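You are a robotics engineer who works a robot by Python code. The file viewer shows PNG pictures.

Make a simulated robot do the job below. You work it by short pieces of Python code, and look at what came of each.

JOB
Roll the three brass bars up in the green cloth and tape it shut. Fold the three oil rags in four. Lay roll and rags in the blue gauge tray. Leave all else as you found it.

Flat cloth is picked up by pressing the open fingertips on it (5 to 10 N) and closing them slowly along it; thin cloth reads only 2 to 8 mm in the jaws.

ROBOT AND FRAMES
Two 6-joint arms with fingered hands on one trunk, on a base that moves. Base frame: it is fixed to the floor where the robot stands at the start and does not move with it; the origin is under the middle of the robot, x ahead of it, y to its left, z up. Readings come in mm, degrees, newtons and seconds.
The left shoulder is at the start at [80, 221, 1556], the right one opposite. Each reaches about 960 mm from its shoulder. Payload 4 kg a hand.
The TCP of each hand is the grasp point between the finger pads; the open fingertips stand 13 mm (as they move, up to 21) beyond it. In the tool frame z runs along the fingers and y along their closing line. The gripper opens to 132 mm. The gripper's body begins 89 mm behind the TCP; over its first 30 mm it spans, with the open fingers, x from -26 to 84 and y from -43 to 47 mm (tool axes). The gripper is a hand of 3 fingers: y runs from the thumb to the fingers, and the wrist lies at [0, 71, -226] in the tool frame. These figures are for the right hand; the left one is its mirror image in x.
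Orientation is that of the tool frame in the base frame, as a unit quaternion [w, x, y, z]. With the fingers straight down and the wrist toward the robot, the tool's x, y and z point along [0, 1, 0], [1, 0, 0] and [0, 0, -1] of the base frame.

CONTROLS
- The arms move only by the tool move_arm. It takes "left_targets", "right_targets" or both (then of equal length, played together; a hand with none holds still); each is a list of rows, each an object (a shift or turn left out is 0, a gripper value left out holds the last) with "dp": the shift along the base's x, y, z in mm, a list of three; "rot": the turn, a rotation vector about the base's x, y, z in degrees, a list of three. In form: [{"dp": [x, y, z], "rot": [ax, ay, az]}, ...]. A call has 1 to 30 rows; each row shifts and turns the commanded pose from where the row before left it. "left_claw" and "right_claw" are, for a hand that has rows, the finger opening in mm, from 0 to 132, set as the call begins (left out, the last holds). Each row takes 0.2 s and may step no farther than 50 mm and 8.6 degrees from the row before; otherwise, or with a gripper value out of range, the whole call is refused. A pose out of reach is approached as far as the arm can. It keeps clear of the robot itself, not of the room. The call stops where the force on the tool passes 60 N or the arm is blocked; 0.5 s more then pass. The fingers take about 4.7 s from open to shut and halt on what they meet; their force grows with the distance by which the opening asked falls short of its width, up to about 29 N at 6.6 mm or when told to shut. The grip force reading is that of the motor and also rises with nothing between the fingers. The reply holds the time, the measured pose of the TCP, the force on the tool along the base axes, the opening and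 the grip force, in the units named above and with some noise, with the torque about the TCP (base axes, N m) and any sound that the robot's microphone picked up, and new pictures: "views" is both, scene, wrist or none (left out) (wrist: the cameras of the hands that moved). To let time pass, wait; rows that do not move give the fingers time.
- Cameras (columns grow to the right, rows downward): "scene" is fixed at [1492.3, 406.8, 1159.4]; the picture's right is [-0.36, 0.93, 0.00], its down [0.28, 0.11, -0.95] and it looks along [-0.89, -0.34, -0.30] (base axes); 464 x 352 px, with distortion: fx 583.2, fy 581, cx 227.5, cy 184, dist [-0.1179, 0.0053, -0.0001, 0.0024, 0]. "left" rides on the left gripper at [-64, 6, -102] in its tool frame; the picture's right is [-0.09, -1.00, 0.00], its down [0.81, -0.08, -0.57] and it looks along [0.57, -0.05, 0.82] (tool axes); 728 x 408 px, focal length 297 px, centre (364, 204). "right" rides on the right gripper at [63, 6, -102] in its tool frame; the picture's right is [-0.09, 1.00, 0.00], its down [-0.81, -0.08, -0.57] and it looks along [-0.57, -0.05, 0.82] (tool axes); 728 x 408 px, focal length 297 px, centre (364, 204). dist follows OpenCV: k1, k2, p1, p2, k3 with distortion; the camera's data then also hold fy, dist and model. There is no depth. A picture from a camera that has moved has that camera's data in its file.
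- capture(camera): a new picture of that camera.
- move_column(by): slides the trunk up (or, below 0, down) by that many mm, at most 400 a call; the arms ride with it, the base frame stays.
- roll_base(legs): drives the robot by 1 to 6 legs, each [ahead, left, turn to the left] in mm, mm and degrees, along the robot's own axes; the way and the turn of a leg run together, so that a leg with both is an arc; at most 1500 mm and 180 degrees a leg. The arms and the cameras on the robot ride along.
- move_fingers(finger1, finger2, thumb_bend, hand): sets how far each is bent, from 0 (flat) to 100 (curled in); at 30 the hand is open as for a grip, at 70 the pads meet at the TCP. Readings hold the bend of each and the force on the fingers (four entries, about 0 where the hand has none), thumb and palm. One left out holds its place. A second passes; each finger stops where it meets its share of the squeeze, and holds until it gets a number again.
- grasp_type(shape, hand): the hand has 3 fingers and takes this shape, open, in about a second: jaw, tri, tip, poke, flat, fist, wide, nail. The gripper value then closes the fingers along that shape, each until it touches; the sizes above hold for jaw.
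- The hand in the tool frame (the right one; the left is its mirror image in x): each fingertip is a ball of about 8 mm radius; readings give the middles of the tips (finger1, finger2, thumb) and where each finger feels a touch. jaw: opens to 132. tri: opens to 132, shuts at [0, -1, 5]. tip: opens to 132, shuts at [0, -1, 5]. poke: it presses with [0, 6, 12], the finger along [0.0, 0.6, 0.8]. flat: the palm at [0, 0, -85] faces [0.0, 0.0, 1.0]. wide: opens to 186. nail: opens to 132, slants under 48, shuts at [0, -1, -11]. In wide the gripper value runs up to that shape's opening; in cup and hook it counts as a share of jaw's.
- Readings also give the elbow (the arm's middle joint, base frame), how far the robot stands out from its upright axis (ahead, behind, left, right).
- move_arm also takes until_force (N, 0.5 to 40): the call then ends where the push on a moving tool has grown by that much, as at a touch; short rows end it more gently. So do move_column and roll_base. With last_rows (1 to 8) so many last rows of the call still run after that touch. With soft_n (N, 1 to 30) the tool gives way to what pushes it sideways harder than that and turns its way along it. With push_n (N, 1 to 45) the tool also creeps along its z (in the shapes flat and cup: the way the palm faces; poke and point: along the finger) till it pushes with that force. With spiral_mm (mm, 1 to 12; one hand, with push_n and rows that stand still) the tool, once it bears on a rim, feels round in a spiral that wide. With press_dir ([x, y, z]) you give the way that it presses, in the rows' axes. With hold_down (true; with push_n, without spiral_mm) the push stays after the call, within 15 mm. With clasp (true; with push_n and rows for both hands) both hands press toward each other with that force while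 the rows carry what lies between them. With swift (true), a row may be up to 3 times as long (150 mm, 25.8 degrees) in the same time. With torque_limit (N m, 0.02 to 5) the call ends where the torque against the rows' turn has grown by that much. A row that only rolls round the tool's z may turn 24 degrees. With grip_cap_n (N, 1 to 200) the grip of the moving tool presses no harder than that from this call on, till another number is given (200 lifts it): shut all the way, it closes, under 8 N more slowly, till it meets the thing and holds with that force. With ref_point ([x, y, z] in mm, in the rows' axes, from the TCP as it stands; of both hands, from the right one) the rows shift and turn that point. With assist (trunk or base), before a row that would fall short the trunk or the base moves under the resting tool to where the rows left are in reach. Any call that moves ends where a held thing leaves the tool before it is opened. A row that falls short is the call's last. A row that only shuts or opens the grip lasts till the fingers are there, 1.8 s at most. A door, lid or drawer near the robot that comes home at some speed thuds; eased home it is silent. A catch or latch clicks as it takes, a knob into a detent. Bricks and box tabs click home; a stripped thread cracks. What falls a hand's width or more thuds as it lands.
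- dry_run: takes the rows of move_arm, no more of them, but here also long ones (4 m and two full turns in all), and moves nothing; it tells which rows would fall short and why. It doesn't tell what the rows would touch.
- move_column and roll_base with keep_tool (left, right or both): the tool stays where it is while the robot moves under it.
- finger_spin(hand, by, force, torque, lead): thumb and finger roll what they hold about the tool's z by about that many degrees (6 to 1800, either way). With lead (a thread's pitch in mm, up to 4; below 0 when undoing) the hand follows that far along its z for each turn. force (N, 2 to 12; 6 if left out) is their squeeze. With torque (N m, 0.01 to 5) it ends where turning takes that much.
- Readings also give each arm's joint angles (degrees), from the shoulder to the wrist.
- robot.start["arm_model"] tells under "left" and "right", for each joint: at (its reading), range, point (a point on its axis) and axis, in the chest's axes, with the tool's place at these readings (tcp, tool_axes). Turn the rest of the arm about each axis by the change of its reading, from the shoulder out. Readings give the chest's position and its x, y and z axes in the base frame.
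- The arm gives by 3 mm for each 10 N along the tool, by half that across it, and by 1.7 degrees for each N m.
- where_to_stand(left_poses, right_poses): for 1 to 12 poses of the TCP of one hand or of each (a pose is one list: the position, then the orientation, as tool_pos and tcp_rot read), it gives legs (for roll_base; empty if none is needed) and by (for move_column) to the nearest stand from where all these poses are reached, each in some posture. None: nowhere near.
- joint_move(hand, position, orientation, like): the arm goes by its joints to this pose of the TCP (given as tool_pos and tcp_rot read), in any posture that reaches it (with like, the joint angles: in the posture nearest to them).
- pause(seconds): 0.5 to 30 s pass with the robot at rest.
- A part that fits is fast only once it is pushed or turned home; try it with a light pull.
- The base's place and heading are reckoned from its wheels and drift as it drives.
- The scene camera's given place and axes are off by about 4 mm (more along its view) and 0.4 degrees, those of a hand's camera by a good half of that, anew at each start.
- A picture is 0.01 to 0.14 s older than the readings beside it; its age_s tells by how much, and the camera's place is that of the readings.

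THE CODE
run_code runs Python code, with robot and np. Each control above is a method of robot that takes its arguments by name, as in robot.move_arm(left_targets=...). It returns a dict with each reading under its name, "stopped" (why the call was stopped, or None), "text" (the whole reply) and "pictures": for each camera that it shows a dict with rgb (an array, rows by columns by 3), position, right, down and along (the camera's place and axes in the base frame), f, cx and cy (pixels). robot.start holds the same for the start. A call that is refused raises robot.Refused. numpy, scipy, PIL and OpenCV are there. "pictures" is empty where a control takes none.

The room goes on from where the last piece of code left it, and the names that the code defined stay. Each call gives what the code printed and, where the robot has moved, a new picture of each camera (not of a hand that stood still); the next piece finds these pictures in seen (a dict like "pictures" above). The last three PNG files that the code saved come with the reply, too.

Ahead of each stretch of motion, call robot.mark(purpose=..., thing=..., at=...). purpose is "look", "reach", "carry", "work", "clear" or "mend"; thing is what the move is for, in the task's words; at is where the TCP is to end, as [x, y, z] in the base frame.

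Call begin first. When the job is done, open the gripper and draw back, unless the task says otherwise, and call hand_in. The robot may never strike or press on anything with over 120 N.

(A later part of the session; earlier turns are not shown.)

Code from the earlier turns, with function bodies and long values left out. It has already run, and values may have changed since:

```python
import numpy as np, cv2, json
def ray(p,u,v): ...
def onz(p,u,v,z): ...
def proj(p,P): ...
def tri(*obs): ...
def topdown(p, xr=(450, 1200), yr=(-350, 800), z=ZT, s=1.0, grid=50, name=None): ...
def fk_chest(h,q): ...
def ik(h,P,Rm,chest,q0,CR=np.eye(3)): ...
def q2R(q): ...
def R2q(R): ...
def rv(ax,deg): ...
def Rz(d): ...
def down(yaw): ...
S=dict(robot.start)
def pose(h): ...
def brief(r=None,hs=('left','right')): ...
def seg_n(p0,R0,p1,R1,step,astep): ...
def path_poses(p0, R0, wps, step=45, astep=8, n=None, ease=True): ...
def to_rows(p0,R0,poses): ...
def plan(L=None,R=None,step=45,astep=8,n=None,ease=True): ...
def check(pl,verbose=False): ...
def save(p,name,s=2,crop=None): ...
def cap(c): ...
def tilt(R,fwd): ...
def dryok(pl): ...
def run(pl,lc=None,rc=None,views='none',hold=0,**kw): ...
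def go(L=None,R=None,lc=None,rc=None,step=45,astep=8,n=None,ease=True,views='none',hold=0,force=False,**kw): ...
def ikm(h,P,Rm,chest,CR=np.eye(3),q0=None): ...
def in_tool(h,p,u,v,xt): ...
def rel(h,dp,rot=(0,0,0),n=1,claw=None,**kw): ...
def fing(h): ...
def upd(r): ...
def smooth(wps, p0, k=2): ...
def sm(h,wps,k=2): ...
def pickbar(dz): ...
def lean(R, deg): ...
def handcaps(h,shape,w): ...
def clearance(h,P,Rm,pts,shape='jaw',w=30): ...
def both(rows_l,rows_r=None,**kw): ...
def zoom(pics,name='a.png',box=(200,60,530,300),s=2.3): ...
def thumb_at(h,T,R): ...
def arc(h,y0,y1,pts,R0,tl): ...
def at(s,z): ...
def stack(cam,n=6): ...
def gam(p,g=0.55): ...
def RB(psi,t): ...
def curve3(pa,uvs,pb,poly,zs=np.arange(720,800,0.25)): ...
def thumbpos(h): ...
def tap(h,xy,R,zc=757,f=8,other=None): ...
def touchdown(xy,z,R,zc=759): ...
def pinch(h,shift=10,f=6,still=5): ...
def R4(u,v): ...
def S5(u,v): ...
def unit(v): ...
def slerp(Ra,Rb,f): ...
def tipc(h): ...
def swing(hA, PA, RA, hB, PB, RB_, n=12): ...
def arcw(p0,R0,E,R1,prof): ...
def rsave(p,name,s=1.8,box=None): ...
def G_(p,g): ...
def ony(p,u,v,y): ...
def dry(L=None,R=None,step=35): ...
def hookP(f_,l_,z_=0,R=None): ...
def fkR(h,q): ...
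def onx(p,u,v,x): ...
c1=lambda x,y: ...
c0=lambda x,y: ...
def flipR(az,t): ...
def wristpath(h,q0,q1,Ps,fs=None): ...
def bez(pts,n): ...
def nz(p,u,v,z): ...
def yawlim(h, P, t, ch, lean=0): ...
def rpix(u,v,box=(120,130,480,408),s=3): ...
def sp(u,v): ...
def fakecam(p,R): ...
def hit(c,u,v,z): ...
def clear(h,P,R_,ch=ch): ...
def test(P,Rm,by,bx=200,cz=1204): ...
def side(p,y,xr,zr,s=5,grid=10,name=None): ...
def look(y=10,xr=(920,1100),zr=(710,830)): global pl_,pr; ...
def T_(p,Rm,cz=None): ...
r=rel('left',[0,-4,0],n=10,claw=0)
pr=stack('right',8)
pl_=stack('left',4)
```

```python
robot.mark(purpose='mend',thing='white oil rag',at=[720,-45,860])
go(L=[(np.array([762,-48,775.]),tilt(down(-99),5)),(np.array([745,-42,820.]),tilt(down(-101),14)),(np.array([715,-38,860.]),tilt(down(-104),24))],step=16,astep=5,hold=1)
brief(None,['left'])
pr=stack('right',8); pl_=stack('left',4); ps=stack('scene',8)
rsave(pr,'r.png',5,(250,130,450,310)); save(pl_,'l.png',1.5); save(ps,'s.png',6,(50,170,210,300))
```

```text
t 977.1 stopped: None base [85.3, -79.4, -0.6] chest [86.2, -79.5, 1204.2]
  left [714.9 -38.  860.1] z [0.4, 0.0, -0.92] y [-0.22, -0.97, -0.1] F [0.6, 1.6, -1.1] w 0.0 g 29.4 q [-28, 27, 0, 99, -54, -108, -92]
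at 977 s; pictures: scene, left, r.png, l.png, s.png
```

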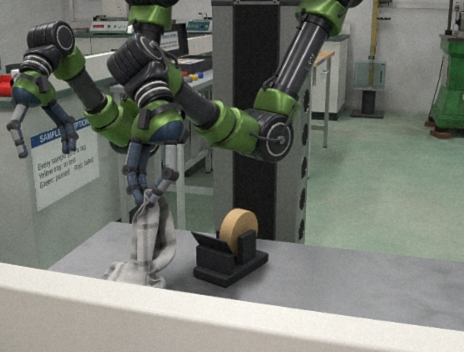

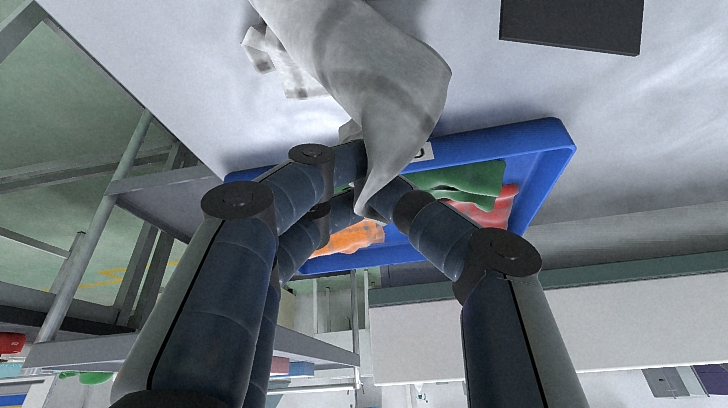

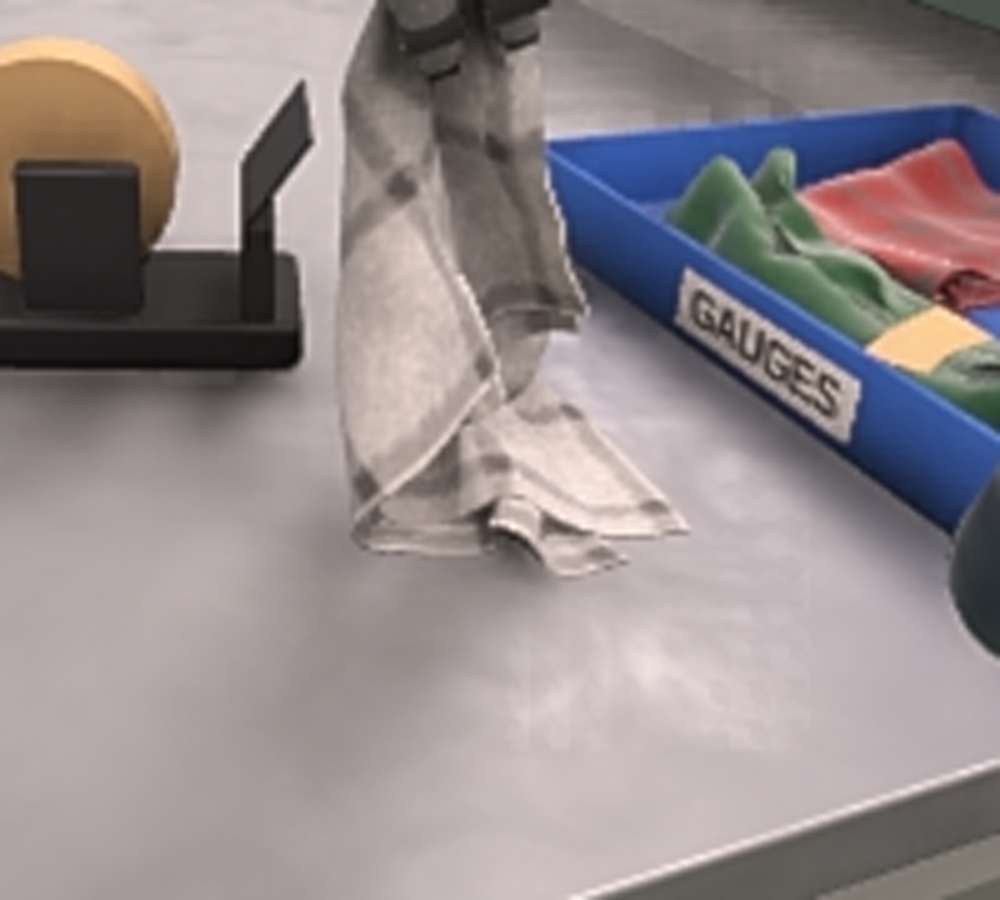

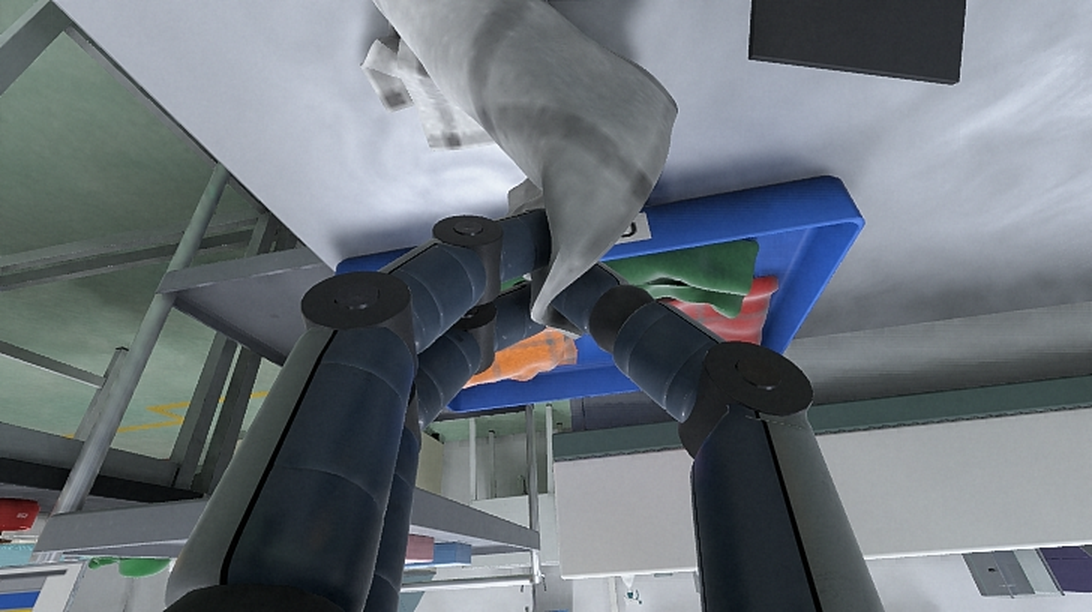

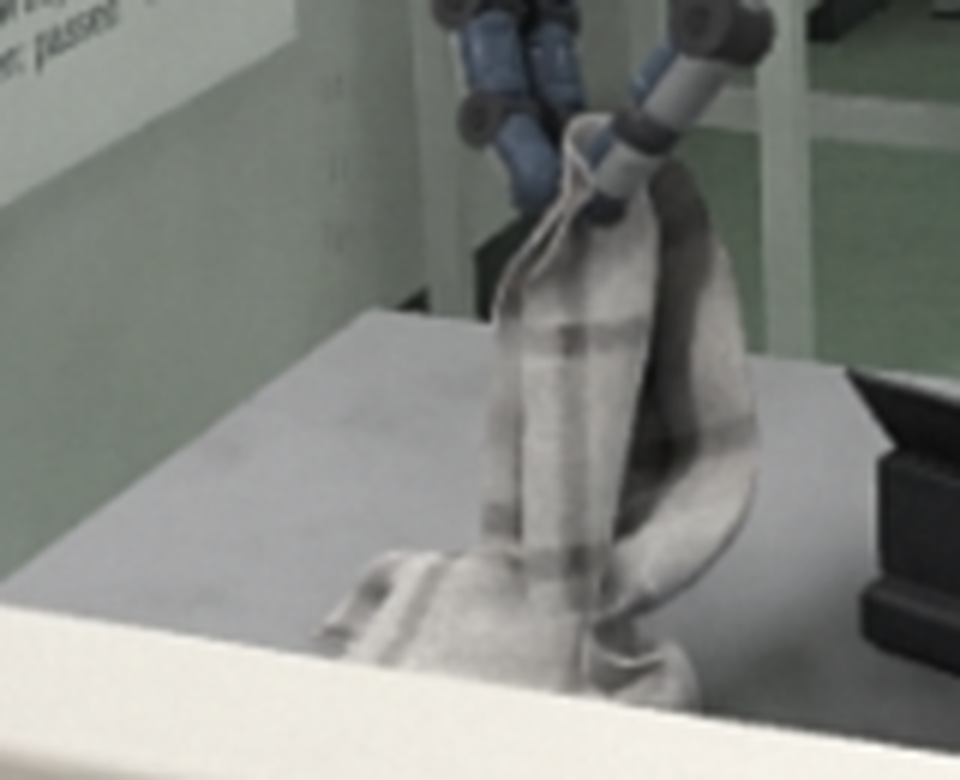

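```python
W=[((745,-50,920),-102,27),((790,-60,975),-100,30),((805,-62,1000),-100,31)]
go(L=[(np.array(p,float),tilt(down(y),t)) for p,y,t in W],step=18,astep=5,hold=3)
brief(None,['left'])
pr=stack('right',8); pl_=stack('left',4); ps=stack('scene',8)
rsave(pr,'r.png',4,(220,150,420,408)); save(pl_,'l.png',1.5); save(ps,'s.png',5,(0,110,200,300))
```

```text
>> ['left_mean force: [0.4, 1.44, -1.47]', 'right_mean force: [-1.18, 0.06, 0.63]']
t 980.0 stopped: None base [85.3, -79.4, -0.6] chest [86.6, -79.8, 1204.2]
  left [ 805.5  -63.  1000.6] z [0.52, -0.0, -0.86] y [-0.15, -0.99, -0.09] F [0.3, 1.5, -1.7] w 0.0 g 29.1 q [-27, 48, 0, 86, -56, -108, -92]
at 982 s; pictures: scene, left, r.png, l.png, s.png
```

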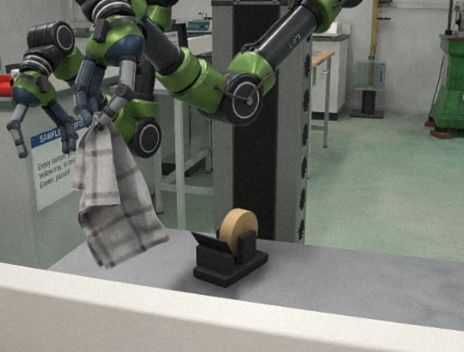

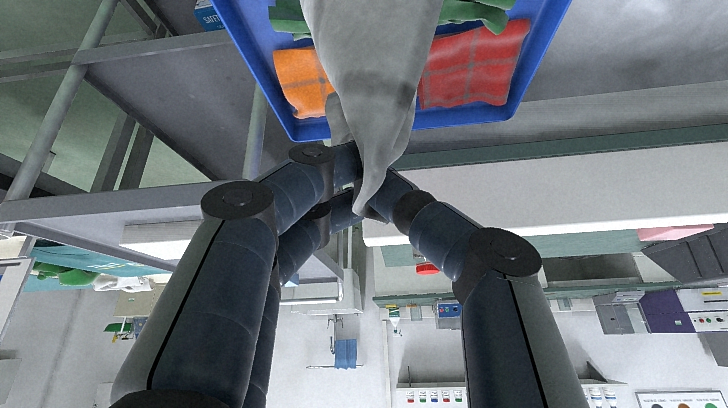

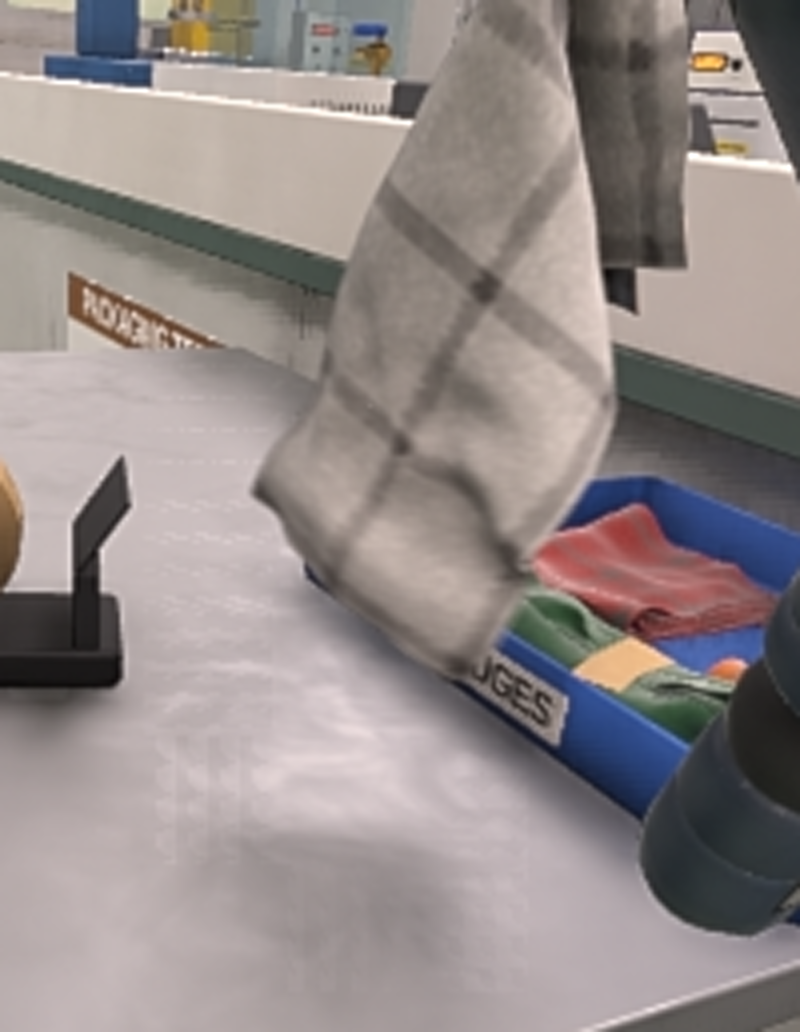

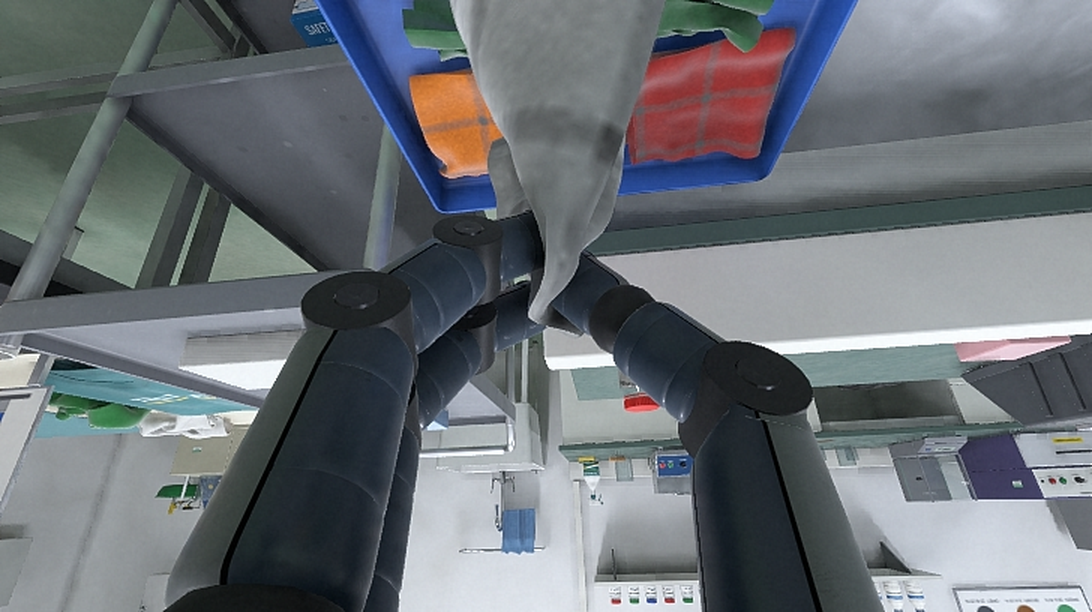

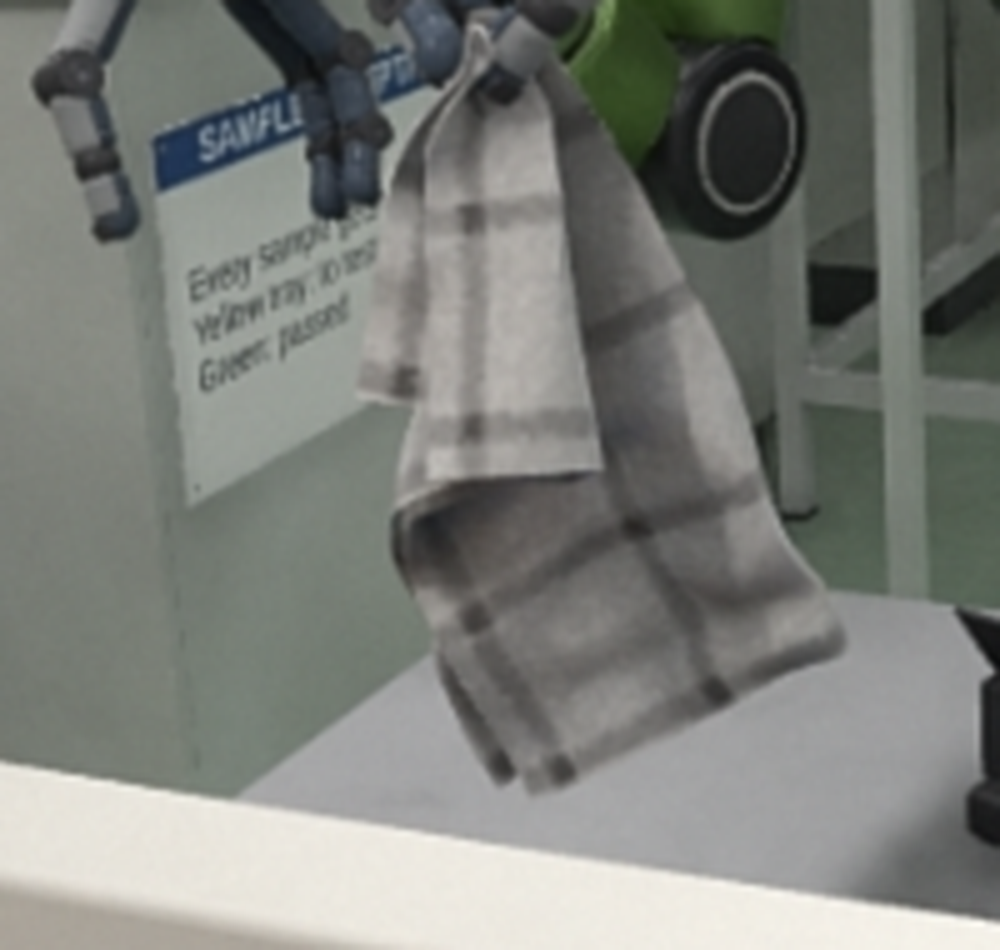

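```python
pr=stack('right',8); ps=stack('scene',8)
rsave(pr,'r.png',4,(220,150,420,408)); save(ps,'s.png',5,(0,110,200,300))
def rp(x,y): return (420-x/4-0.5,408-y/4-0.5)
def sp(x,y): return (x/5-0.5,y/5+110-0.5)
for n,a,b in (('low',(465,675),(520,785)),('foldcorner',(255,487),(845,650)),('L1c',(685,266),(360,395)),('L2c',(635,312),(430,478))):
    try: print(n,tri(pr,rp(*a),ps,sp(*b)))
    except Exception as e: print(e)
```

```text
too many values to unpack (expected 3)
too many values to unpack (expected 3)
too many values to unpack (expected 3)
too many values to unpack (expected 3)
at 982 s; pictures: r.png, s.png
```

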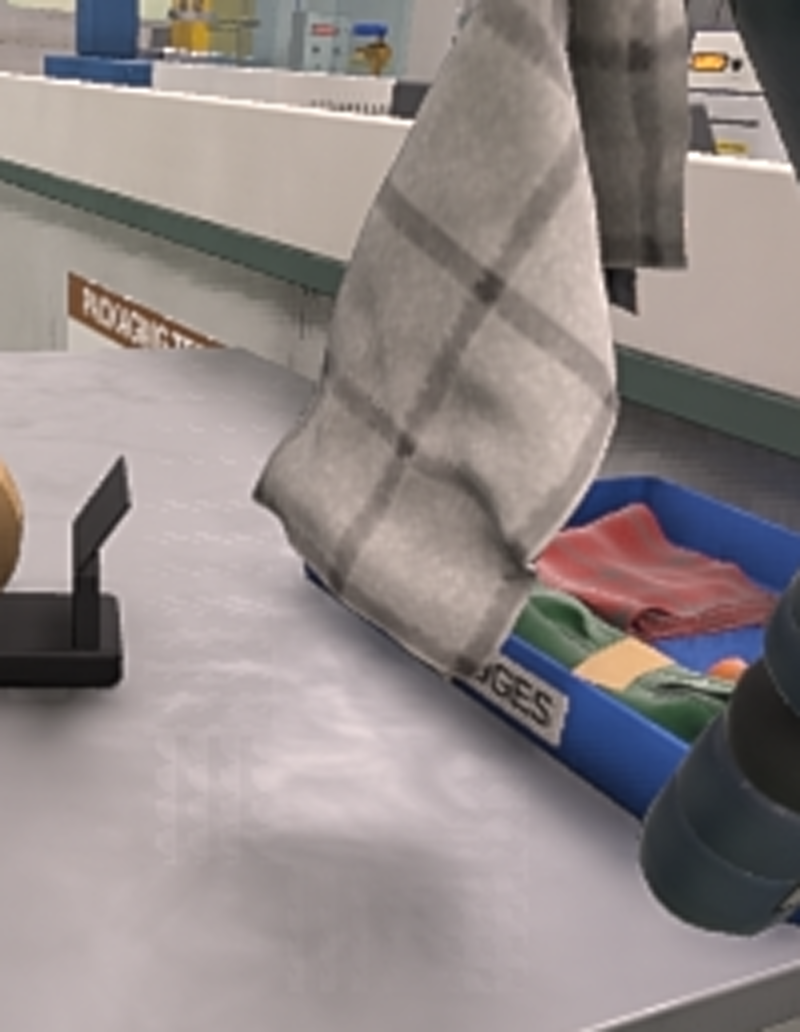

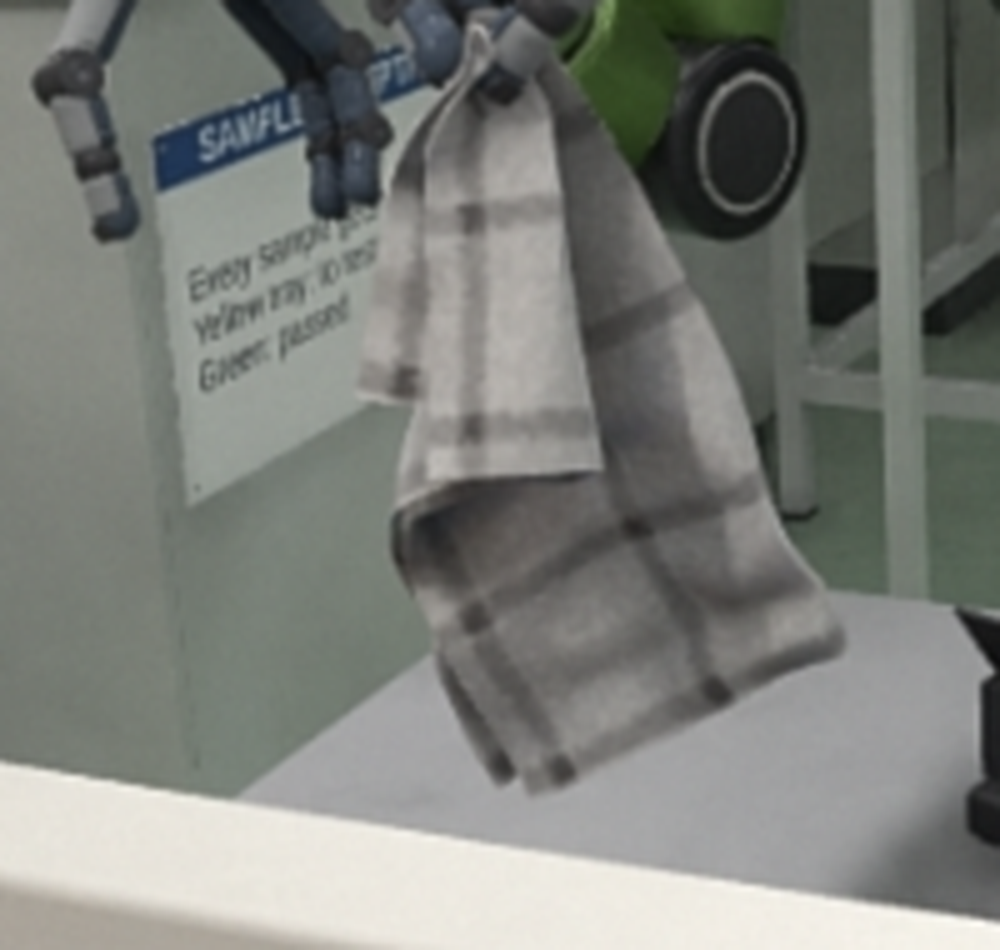

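```python
for n,a,b in (('low',(465,675),(505,785)),('foldcorner',(255,487),(845,650)),('L1c',(685,266),(415,403)),('L1 other',(603,266),(360,395)),('L2c',(635,312),(430,478))):
    print(n,tri((pr,*rp(*a)),(ps,*sp(*b))))
print(onx(ps,sp(600,470),830) if False else '')
```

```text
low (array([798.8, -72.5, 763.9]), [0.4, 0.4])
foldcorner (array([750.7,  25.6, 807.9]), [2.0, 2.0])
L1c (array([868.3, -50.8, 910.2]), [6.4, 6.4])
L1 other (array([823.5, -84.6, 904.9]), [10.2, 10.2])
L2c (array([862.6, -45.3, 890.6]), [0.5, 0.5])
at 982 s; pictures: none, as the robot has not moved
```

```python
robot.mark(purpose='mend',thing='white oil rag',at=[590,-45,750])
W=[((818,-110,985),-128,24),((812,-135,955),-146,18),((760,-125,900),-146,15),((695,-108,850),-142,12),((630,-85,810),-136,12)]
L=[(np.array(p,float),tilt(down(y),t)) for p,y,t in W]
print(dry(L))
go(L=L,step=16,astep=5,hold=1)
brief(None,['left'])
pr=stack('right',8); pl_=stack('left',4); ps=stack('scene',8)
rsave(pr,'r.png',4.5,(240,110,490,310)); rsave(pl_,'l.png',1.5); save(ps,'s.png',6,(40,170,220,300))
```

```text
(14, [])
t 987.8 stopped: None base [85.3, -79.4, -0.6] chest [85.8, -79.5, 1204.2]
  left [629.6 -84.5 810. ] z [0.21, -0.0, -0.98] y [-0.71, -0.69, -0.15] F [0.5, 1.4, -0.4] w 0.0 g 29.1 q [-36, 18, 0, 106, -48, -100, -116]
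at 988 s; pictures: scene, left, r.png, l.png, s.png
```

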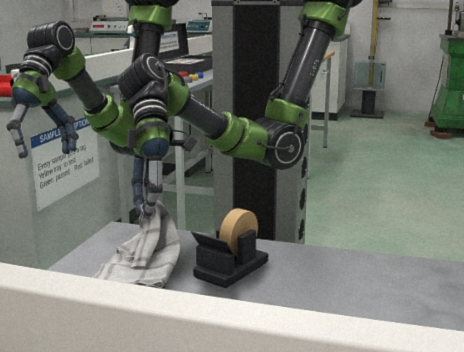

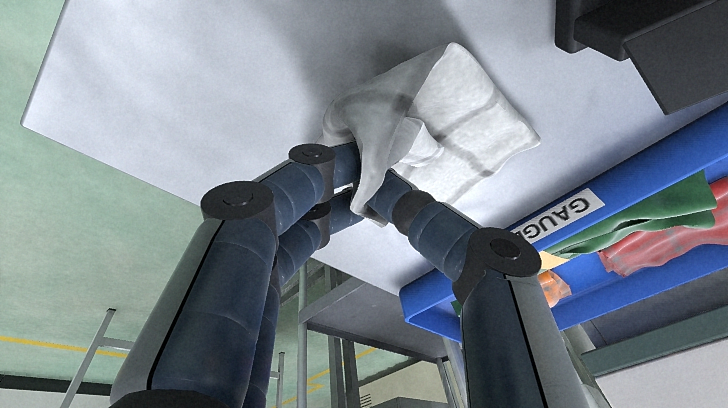

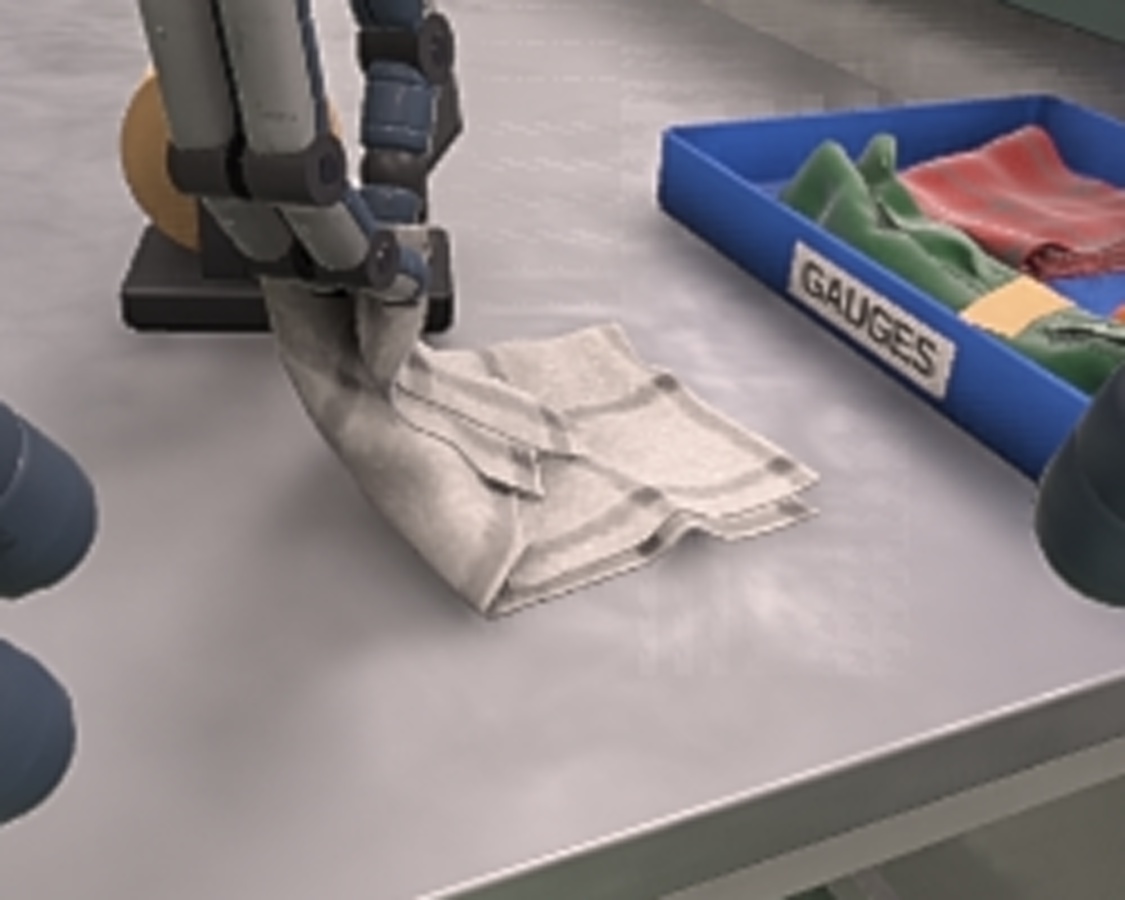

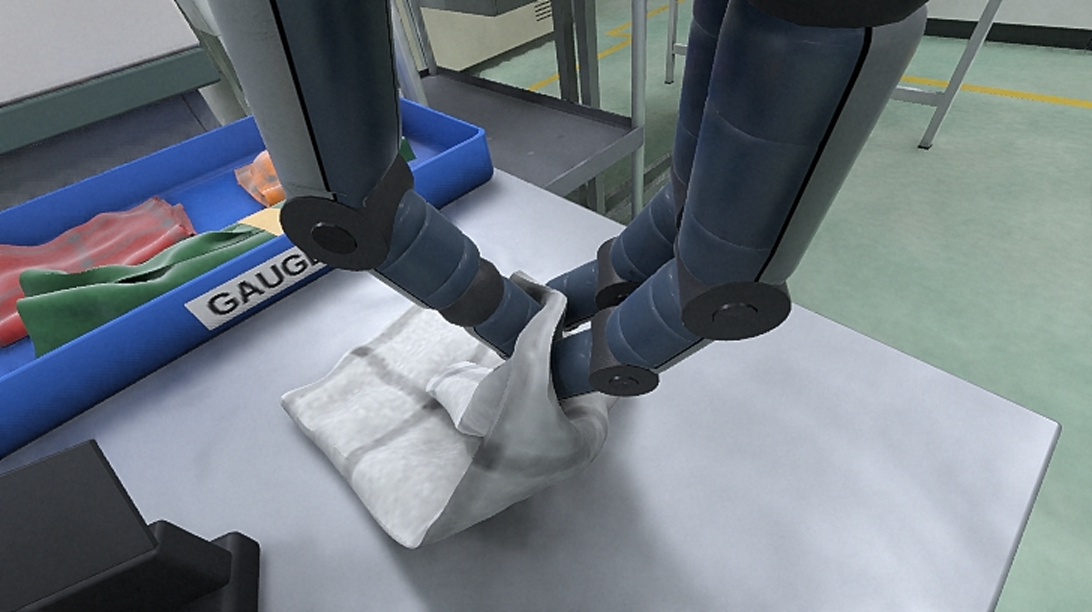

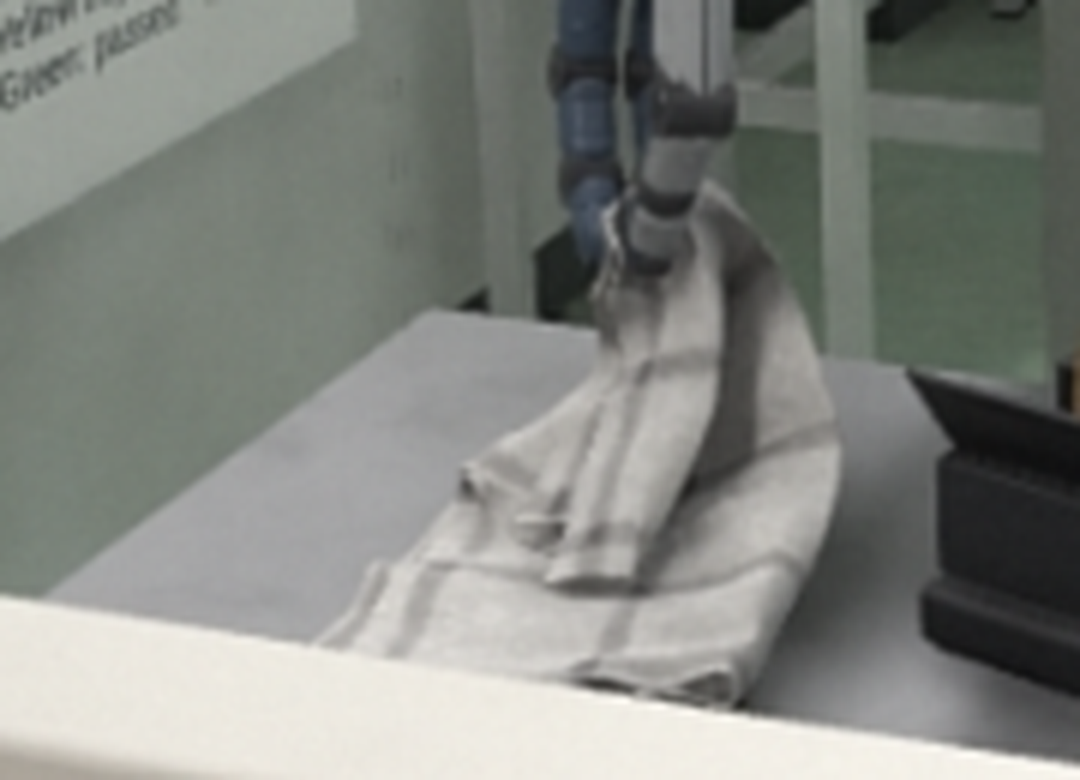

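```python
def r2(x,y,s=4.5,box=(240,110,490,310)): return (box[2]-x/s-0.5,box[3]-y/s-0.5)
for n,a in (('far fold corner',(612,325)),('far free corner',(818,512)),('free edge mid',(490,612)),('fold edge',(440,352))):
    print(n,onz(pr,*r2(*a),723) if onz.__code__.co_argcount>=4 else onz(pr,r2(*a),723))
c=np.array(S['chest position'],float)
for p,y,t in (((560,-35,745),-136,5),((560,-35,745),-150,0),((590,-55,780),-136,10)): print(T_(p,tilt(down(y),t)))
```

```text
far fold corner [758.5  18.2 723. ]
far free corner [ 767.3 -124.3  723. ]
free edge mid [ 649.1 -141.7  723. ]
fold edge [684.6  13.  723. ]
(0, [-34, 6, 0, 112, -43, -101, -115], [227.0, 96.0, 836.0], [490.0, -84.0, 965.0])
(0, [-32, 7, 0, 113, -35, -97, -129], [231.0, 98.0, 836.0], [499.0, -70.0, 971.0])
(0, [-35, 11, 0, 111, -46, -100, -115], [250.0, 78.0, 843.0], [501.0, -104.0, 993.0])
at 988 s; pictures: none, as the robot has not moved
```

```python
robot.mark(purpose='mend',thing='white oil rag',at=[560,-55,748])
W=[((590,-68,778),-140,8),((558,-55,750),-146,3)]
go(L=[(np.array(p,float),tilt(down(y),t)) for p,y,t in W],step=16,astep=5)
r=rel('left',[-2,0,2],n=5,claw=30)
robot.mark(purpose='mend',thing='white oil rag',at=[725,-68,737])
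W=[((556,-55,790),-150,3),((620,-60,815),-162,2),((715,-66,800),-172,0)]
go(L=[(np.array(p,float),tilt(down(y),t)) for p,y,t in W],step=24,astep=6,hold=1)
brief(None,['left'])
pr=stack('right',8); pl_=stack('left',4)
rsave(pr,'r.png',4.5,(240,110,490,310)); topdown(pl_,(540,820),(-190,20),z=726,s=3.5,grid=20,name='t.png');
```

```text
t 994.2 stopped: None base [85.3, -79.4, -0.6] chest [86.4, -79.5, 1204.2]
  left [715.4 -65.9 799.6] z [-0.0, 0.0, -1.0] y [-0.99, -0.14, 0.0] F [-0.4, 0.5, -0.3] w 29.5 g 0.1 q [-24, 28, 0, 92, -20, -85, -152]
at 994 s; pictures: scene, left, r.png, t.png
```

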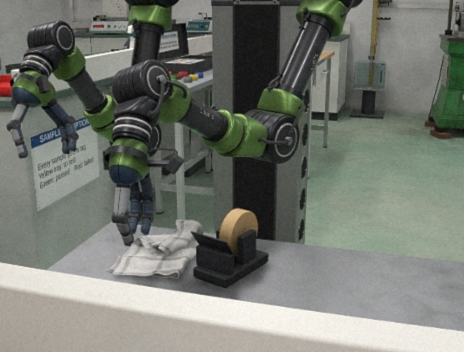

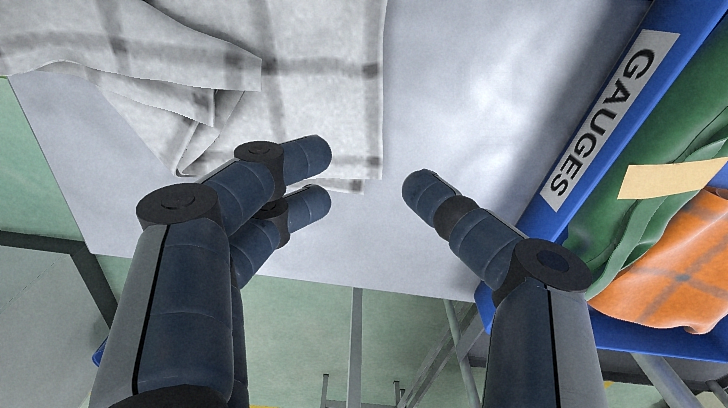

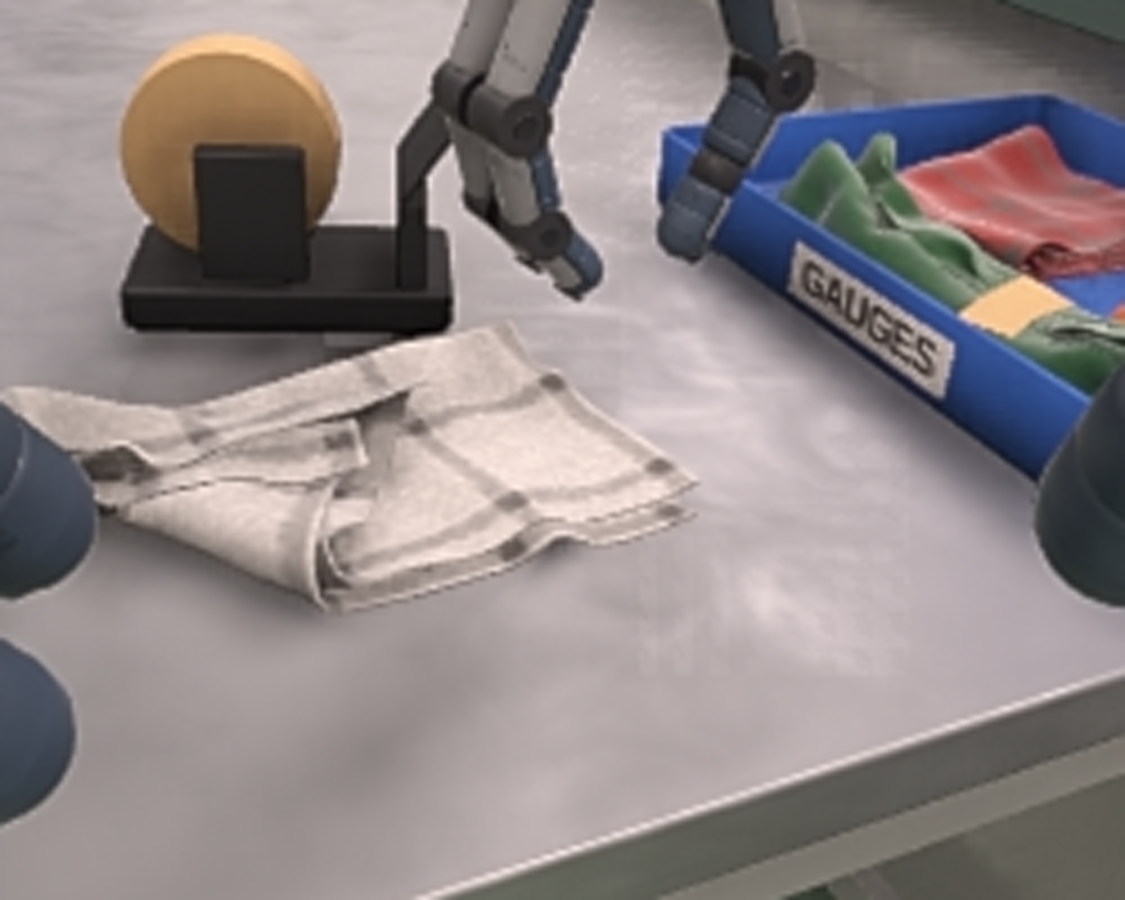

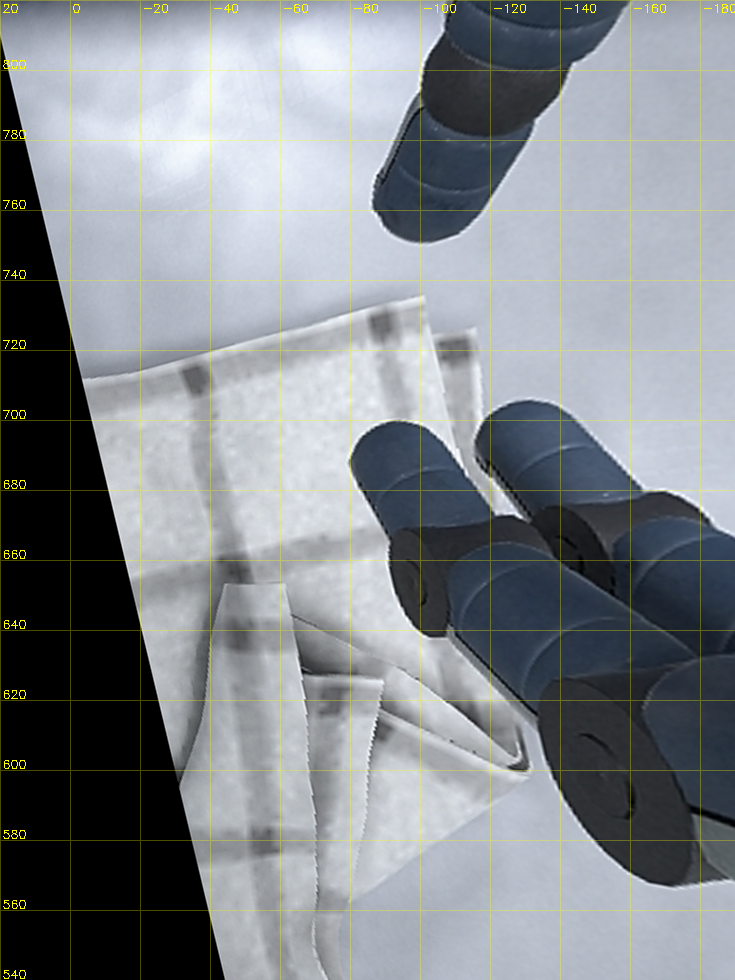

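```python
go(L=[(np.array([692,-54,765.]),down(-168)),(np.array([689,-53,741.]),down(-167))],lc=26,step=15)
pinch('left',shift=0,f=8,still=5)
p,R_=pose('left')
go(L=[(p+[0,-3,25],R_),(p+[2,-12,60],R_)],step=14,hold=1)
brief(None,['left'])
pr=stack('right',8); pl_=stack('left',4)
rsave(pr,'r.png',4.5,(240,110,490,310)); rsave(pl_,'l.png',1.5)
```

```text
pressed [689.4 -53.2 735.1] [-0.8, 1.9, 12.0]
t 1000.4 stopped: None base [85.3, -79.4, -0.6] chest [85.3, -79.4, 1204.2]
  left [689.2 -54.  734.4] z [0.0, -0.0, -1.0] y [-0.98, -0.22, -0.0] F [-0.4, 0.7, 8.6] w 4.0 g 28.9 q [-24, 20, 0, 92, -24, -79, -145]
   tips [[-12.5, 1.4, 4.9], [11.8, 3.1, 3.8], [0.4, -11.9, 1.5]] ff [0.0, 0.0, 0.0, 0.0, 0.1, 0.0] touch None T [-0.12, 0.0, -0.02]
t 1002.1 stopped: None base [85.3, -79.4, -0.6] chest [86.2, -79.5, 1204.2]
  left [690.8 -65.7 789.6] z [0.0, -0.0, -1.0] y [-0.98, -0.22, 0.0] F [0.1, 0.7, -0.7] w 3.8 g 29.1 q [-25, 24, 0, 96, -24, -87, -147]
at 1002 s; pictures: scene, left, r.png, l.png
```

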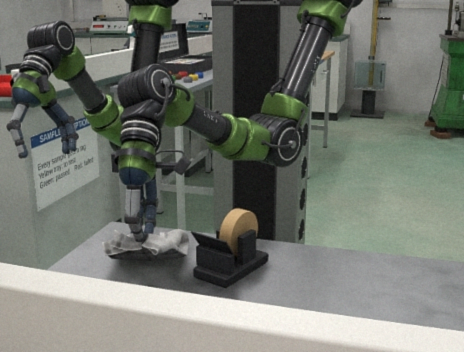

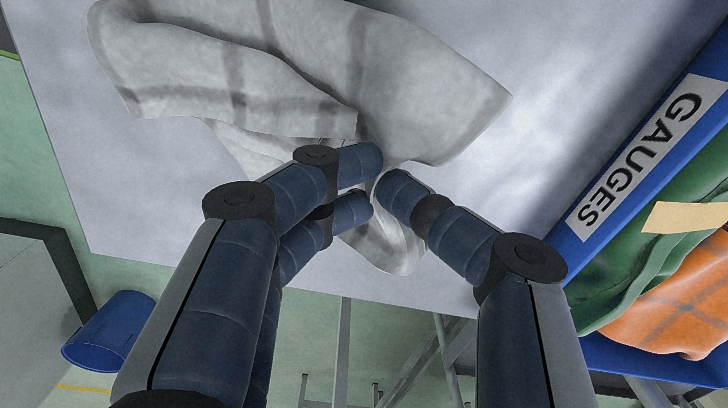

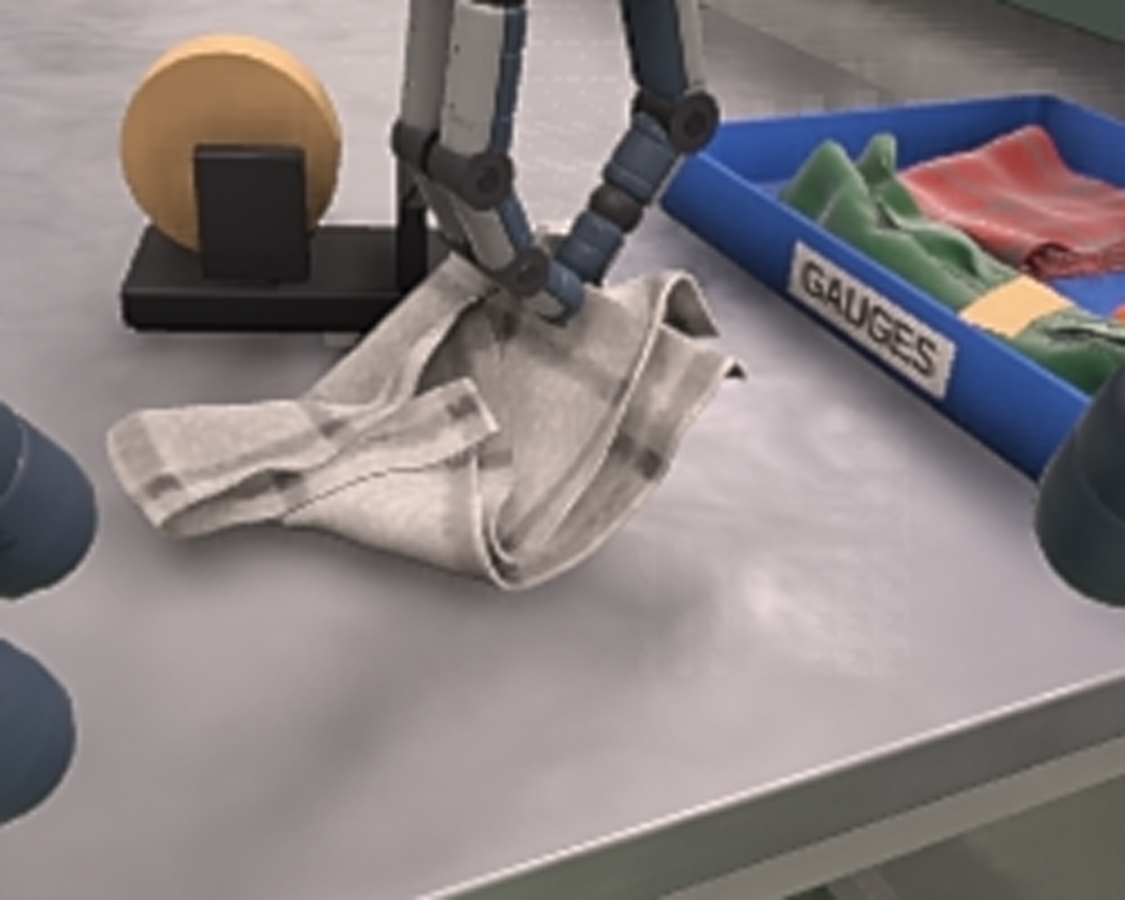

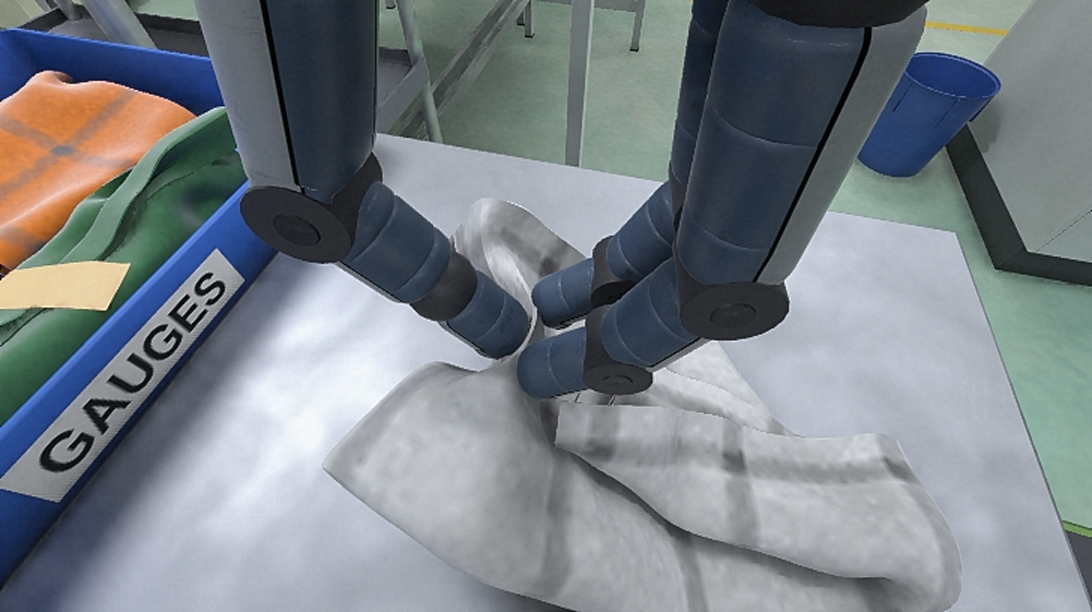

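```python
W=[((685,-78,860),-168,4),((655,-88,935),-172,10),((620,-92,985),-176,16)]
L=[(np.array(p,float),tilt(down(y),t)) for p,y,t in W]
print(dry(L))
go(L=L,step=16,astep=5,hold=4)
brief(None,['left'])
pr=stack('right',6); ps=stack('scene',8)
rsave(pr,'r.png',4,(330,150,560,408)); save(ps,'s.png',5,(40,100,240,290))
```

```text
(8, [])
  >> ['left_mean force: [0.28, 1.52, -0.68]', 'right_mean force: [-0.7, 0.07, 0.31]']
t 1006.1 stopped: None base [85.3, -79.4, -0.6] chest [86.0, -79.7, 1204.2]
  left [620.  -91.7 985.4] z [0.28, -0.0, -0.96] y [-0.96, -0.07, -0.28] F [0.2, 1.4, -0.9] w 2.9 g 28.9 q [-36, 29, 0, 125, -33, -103, -162]
at 1008 s; pictures: scene, left, r.png, s.png
```

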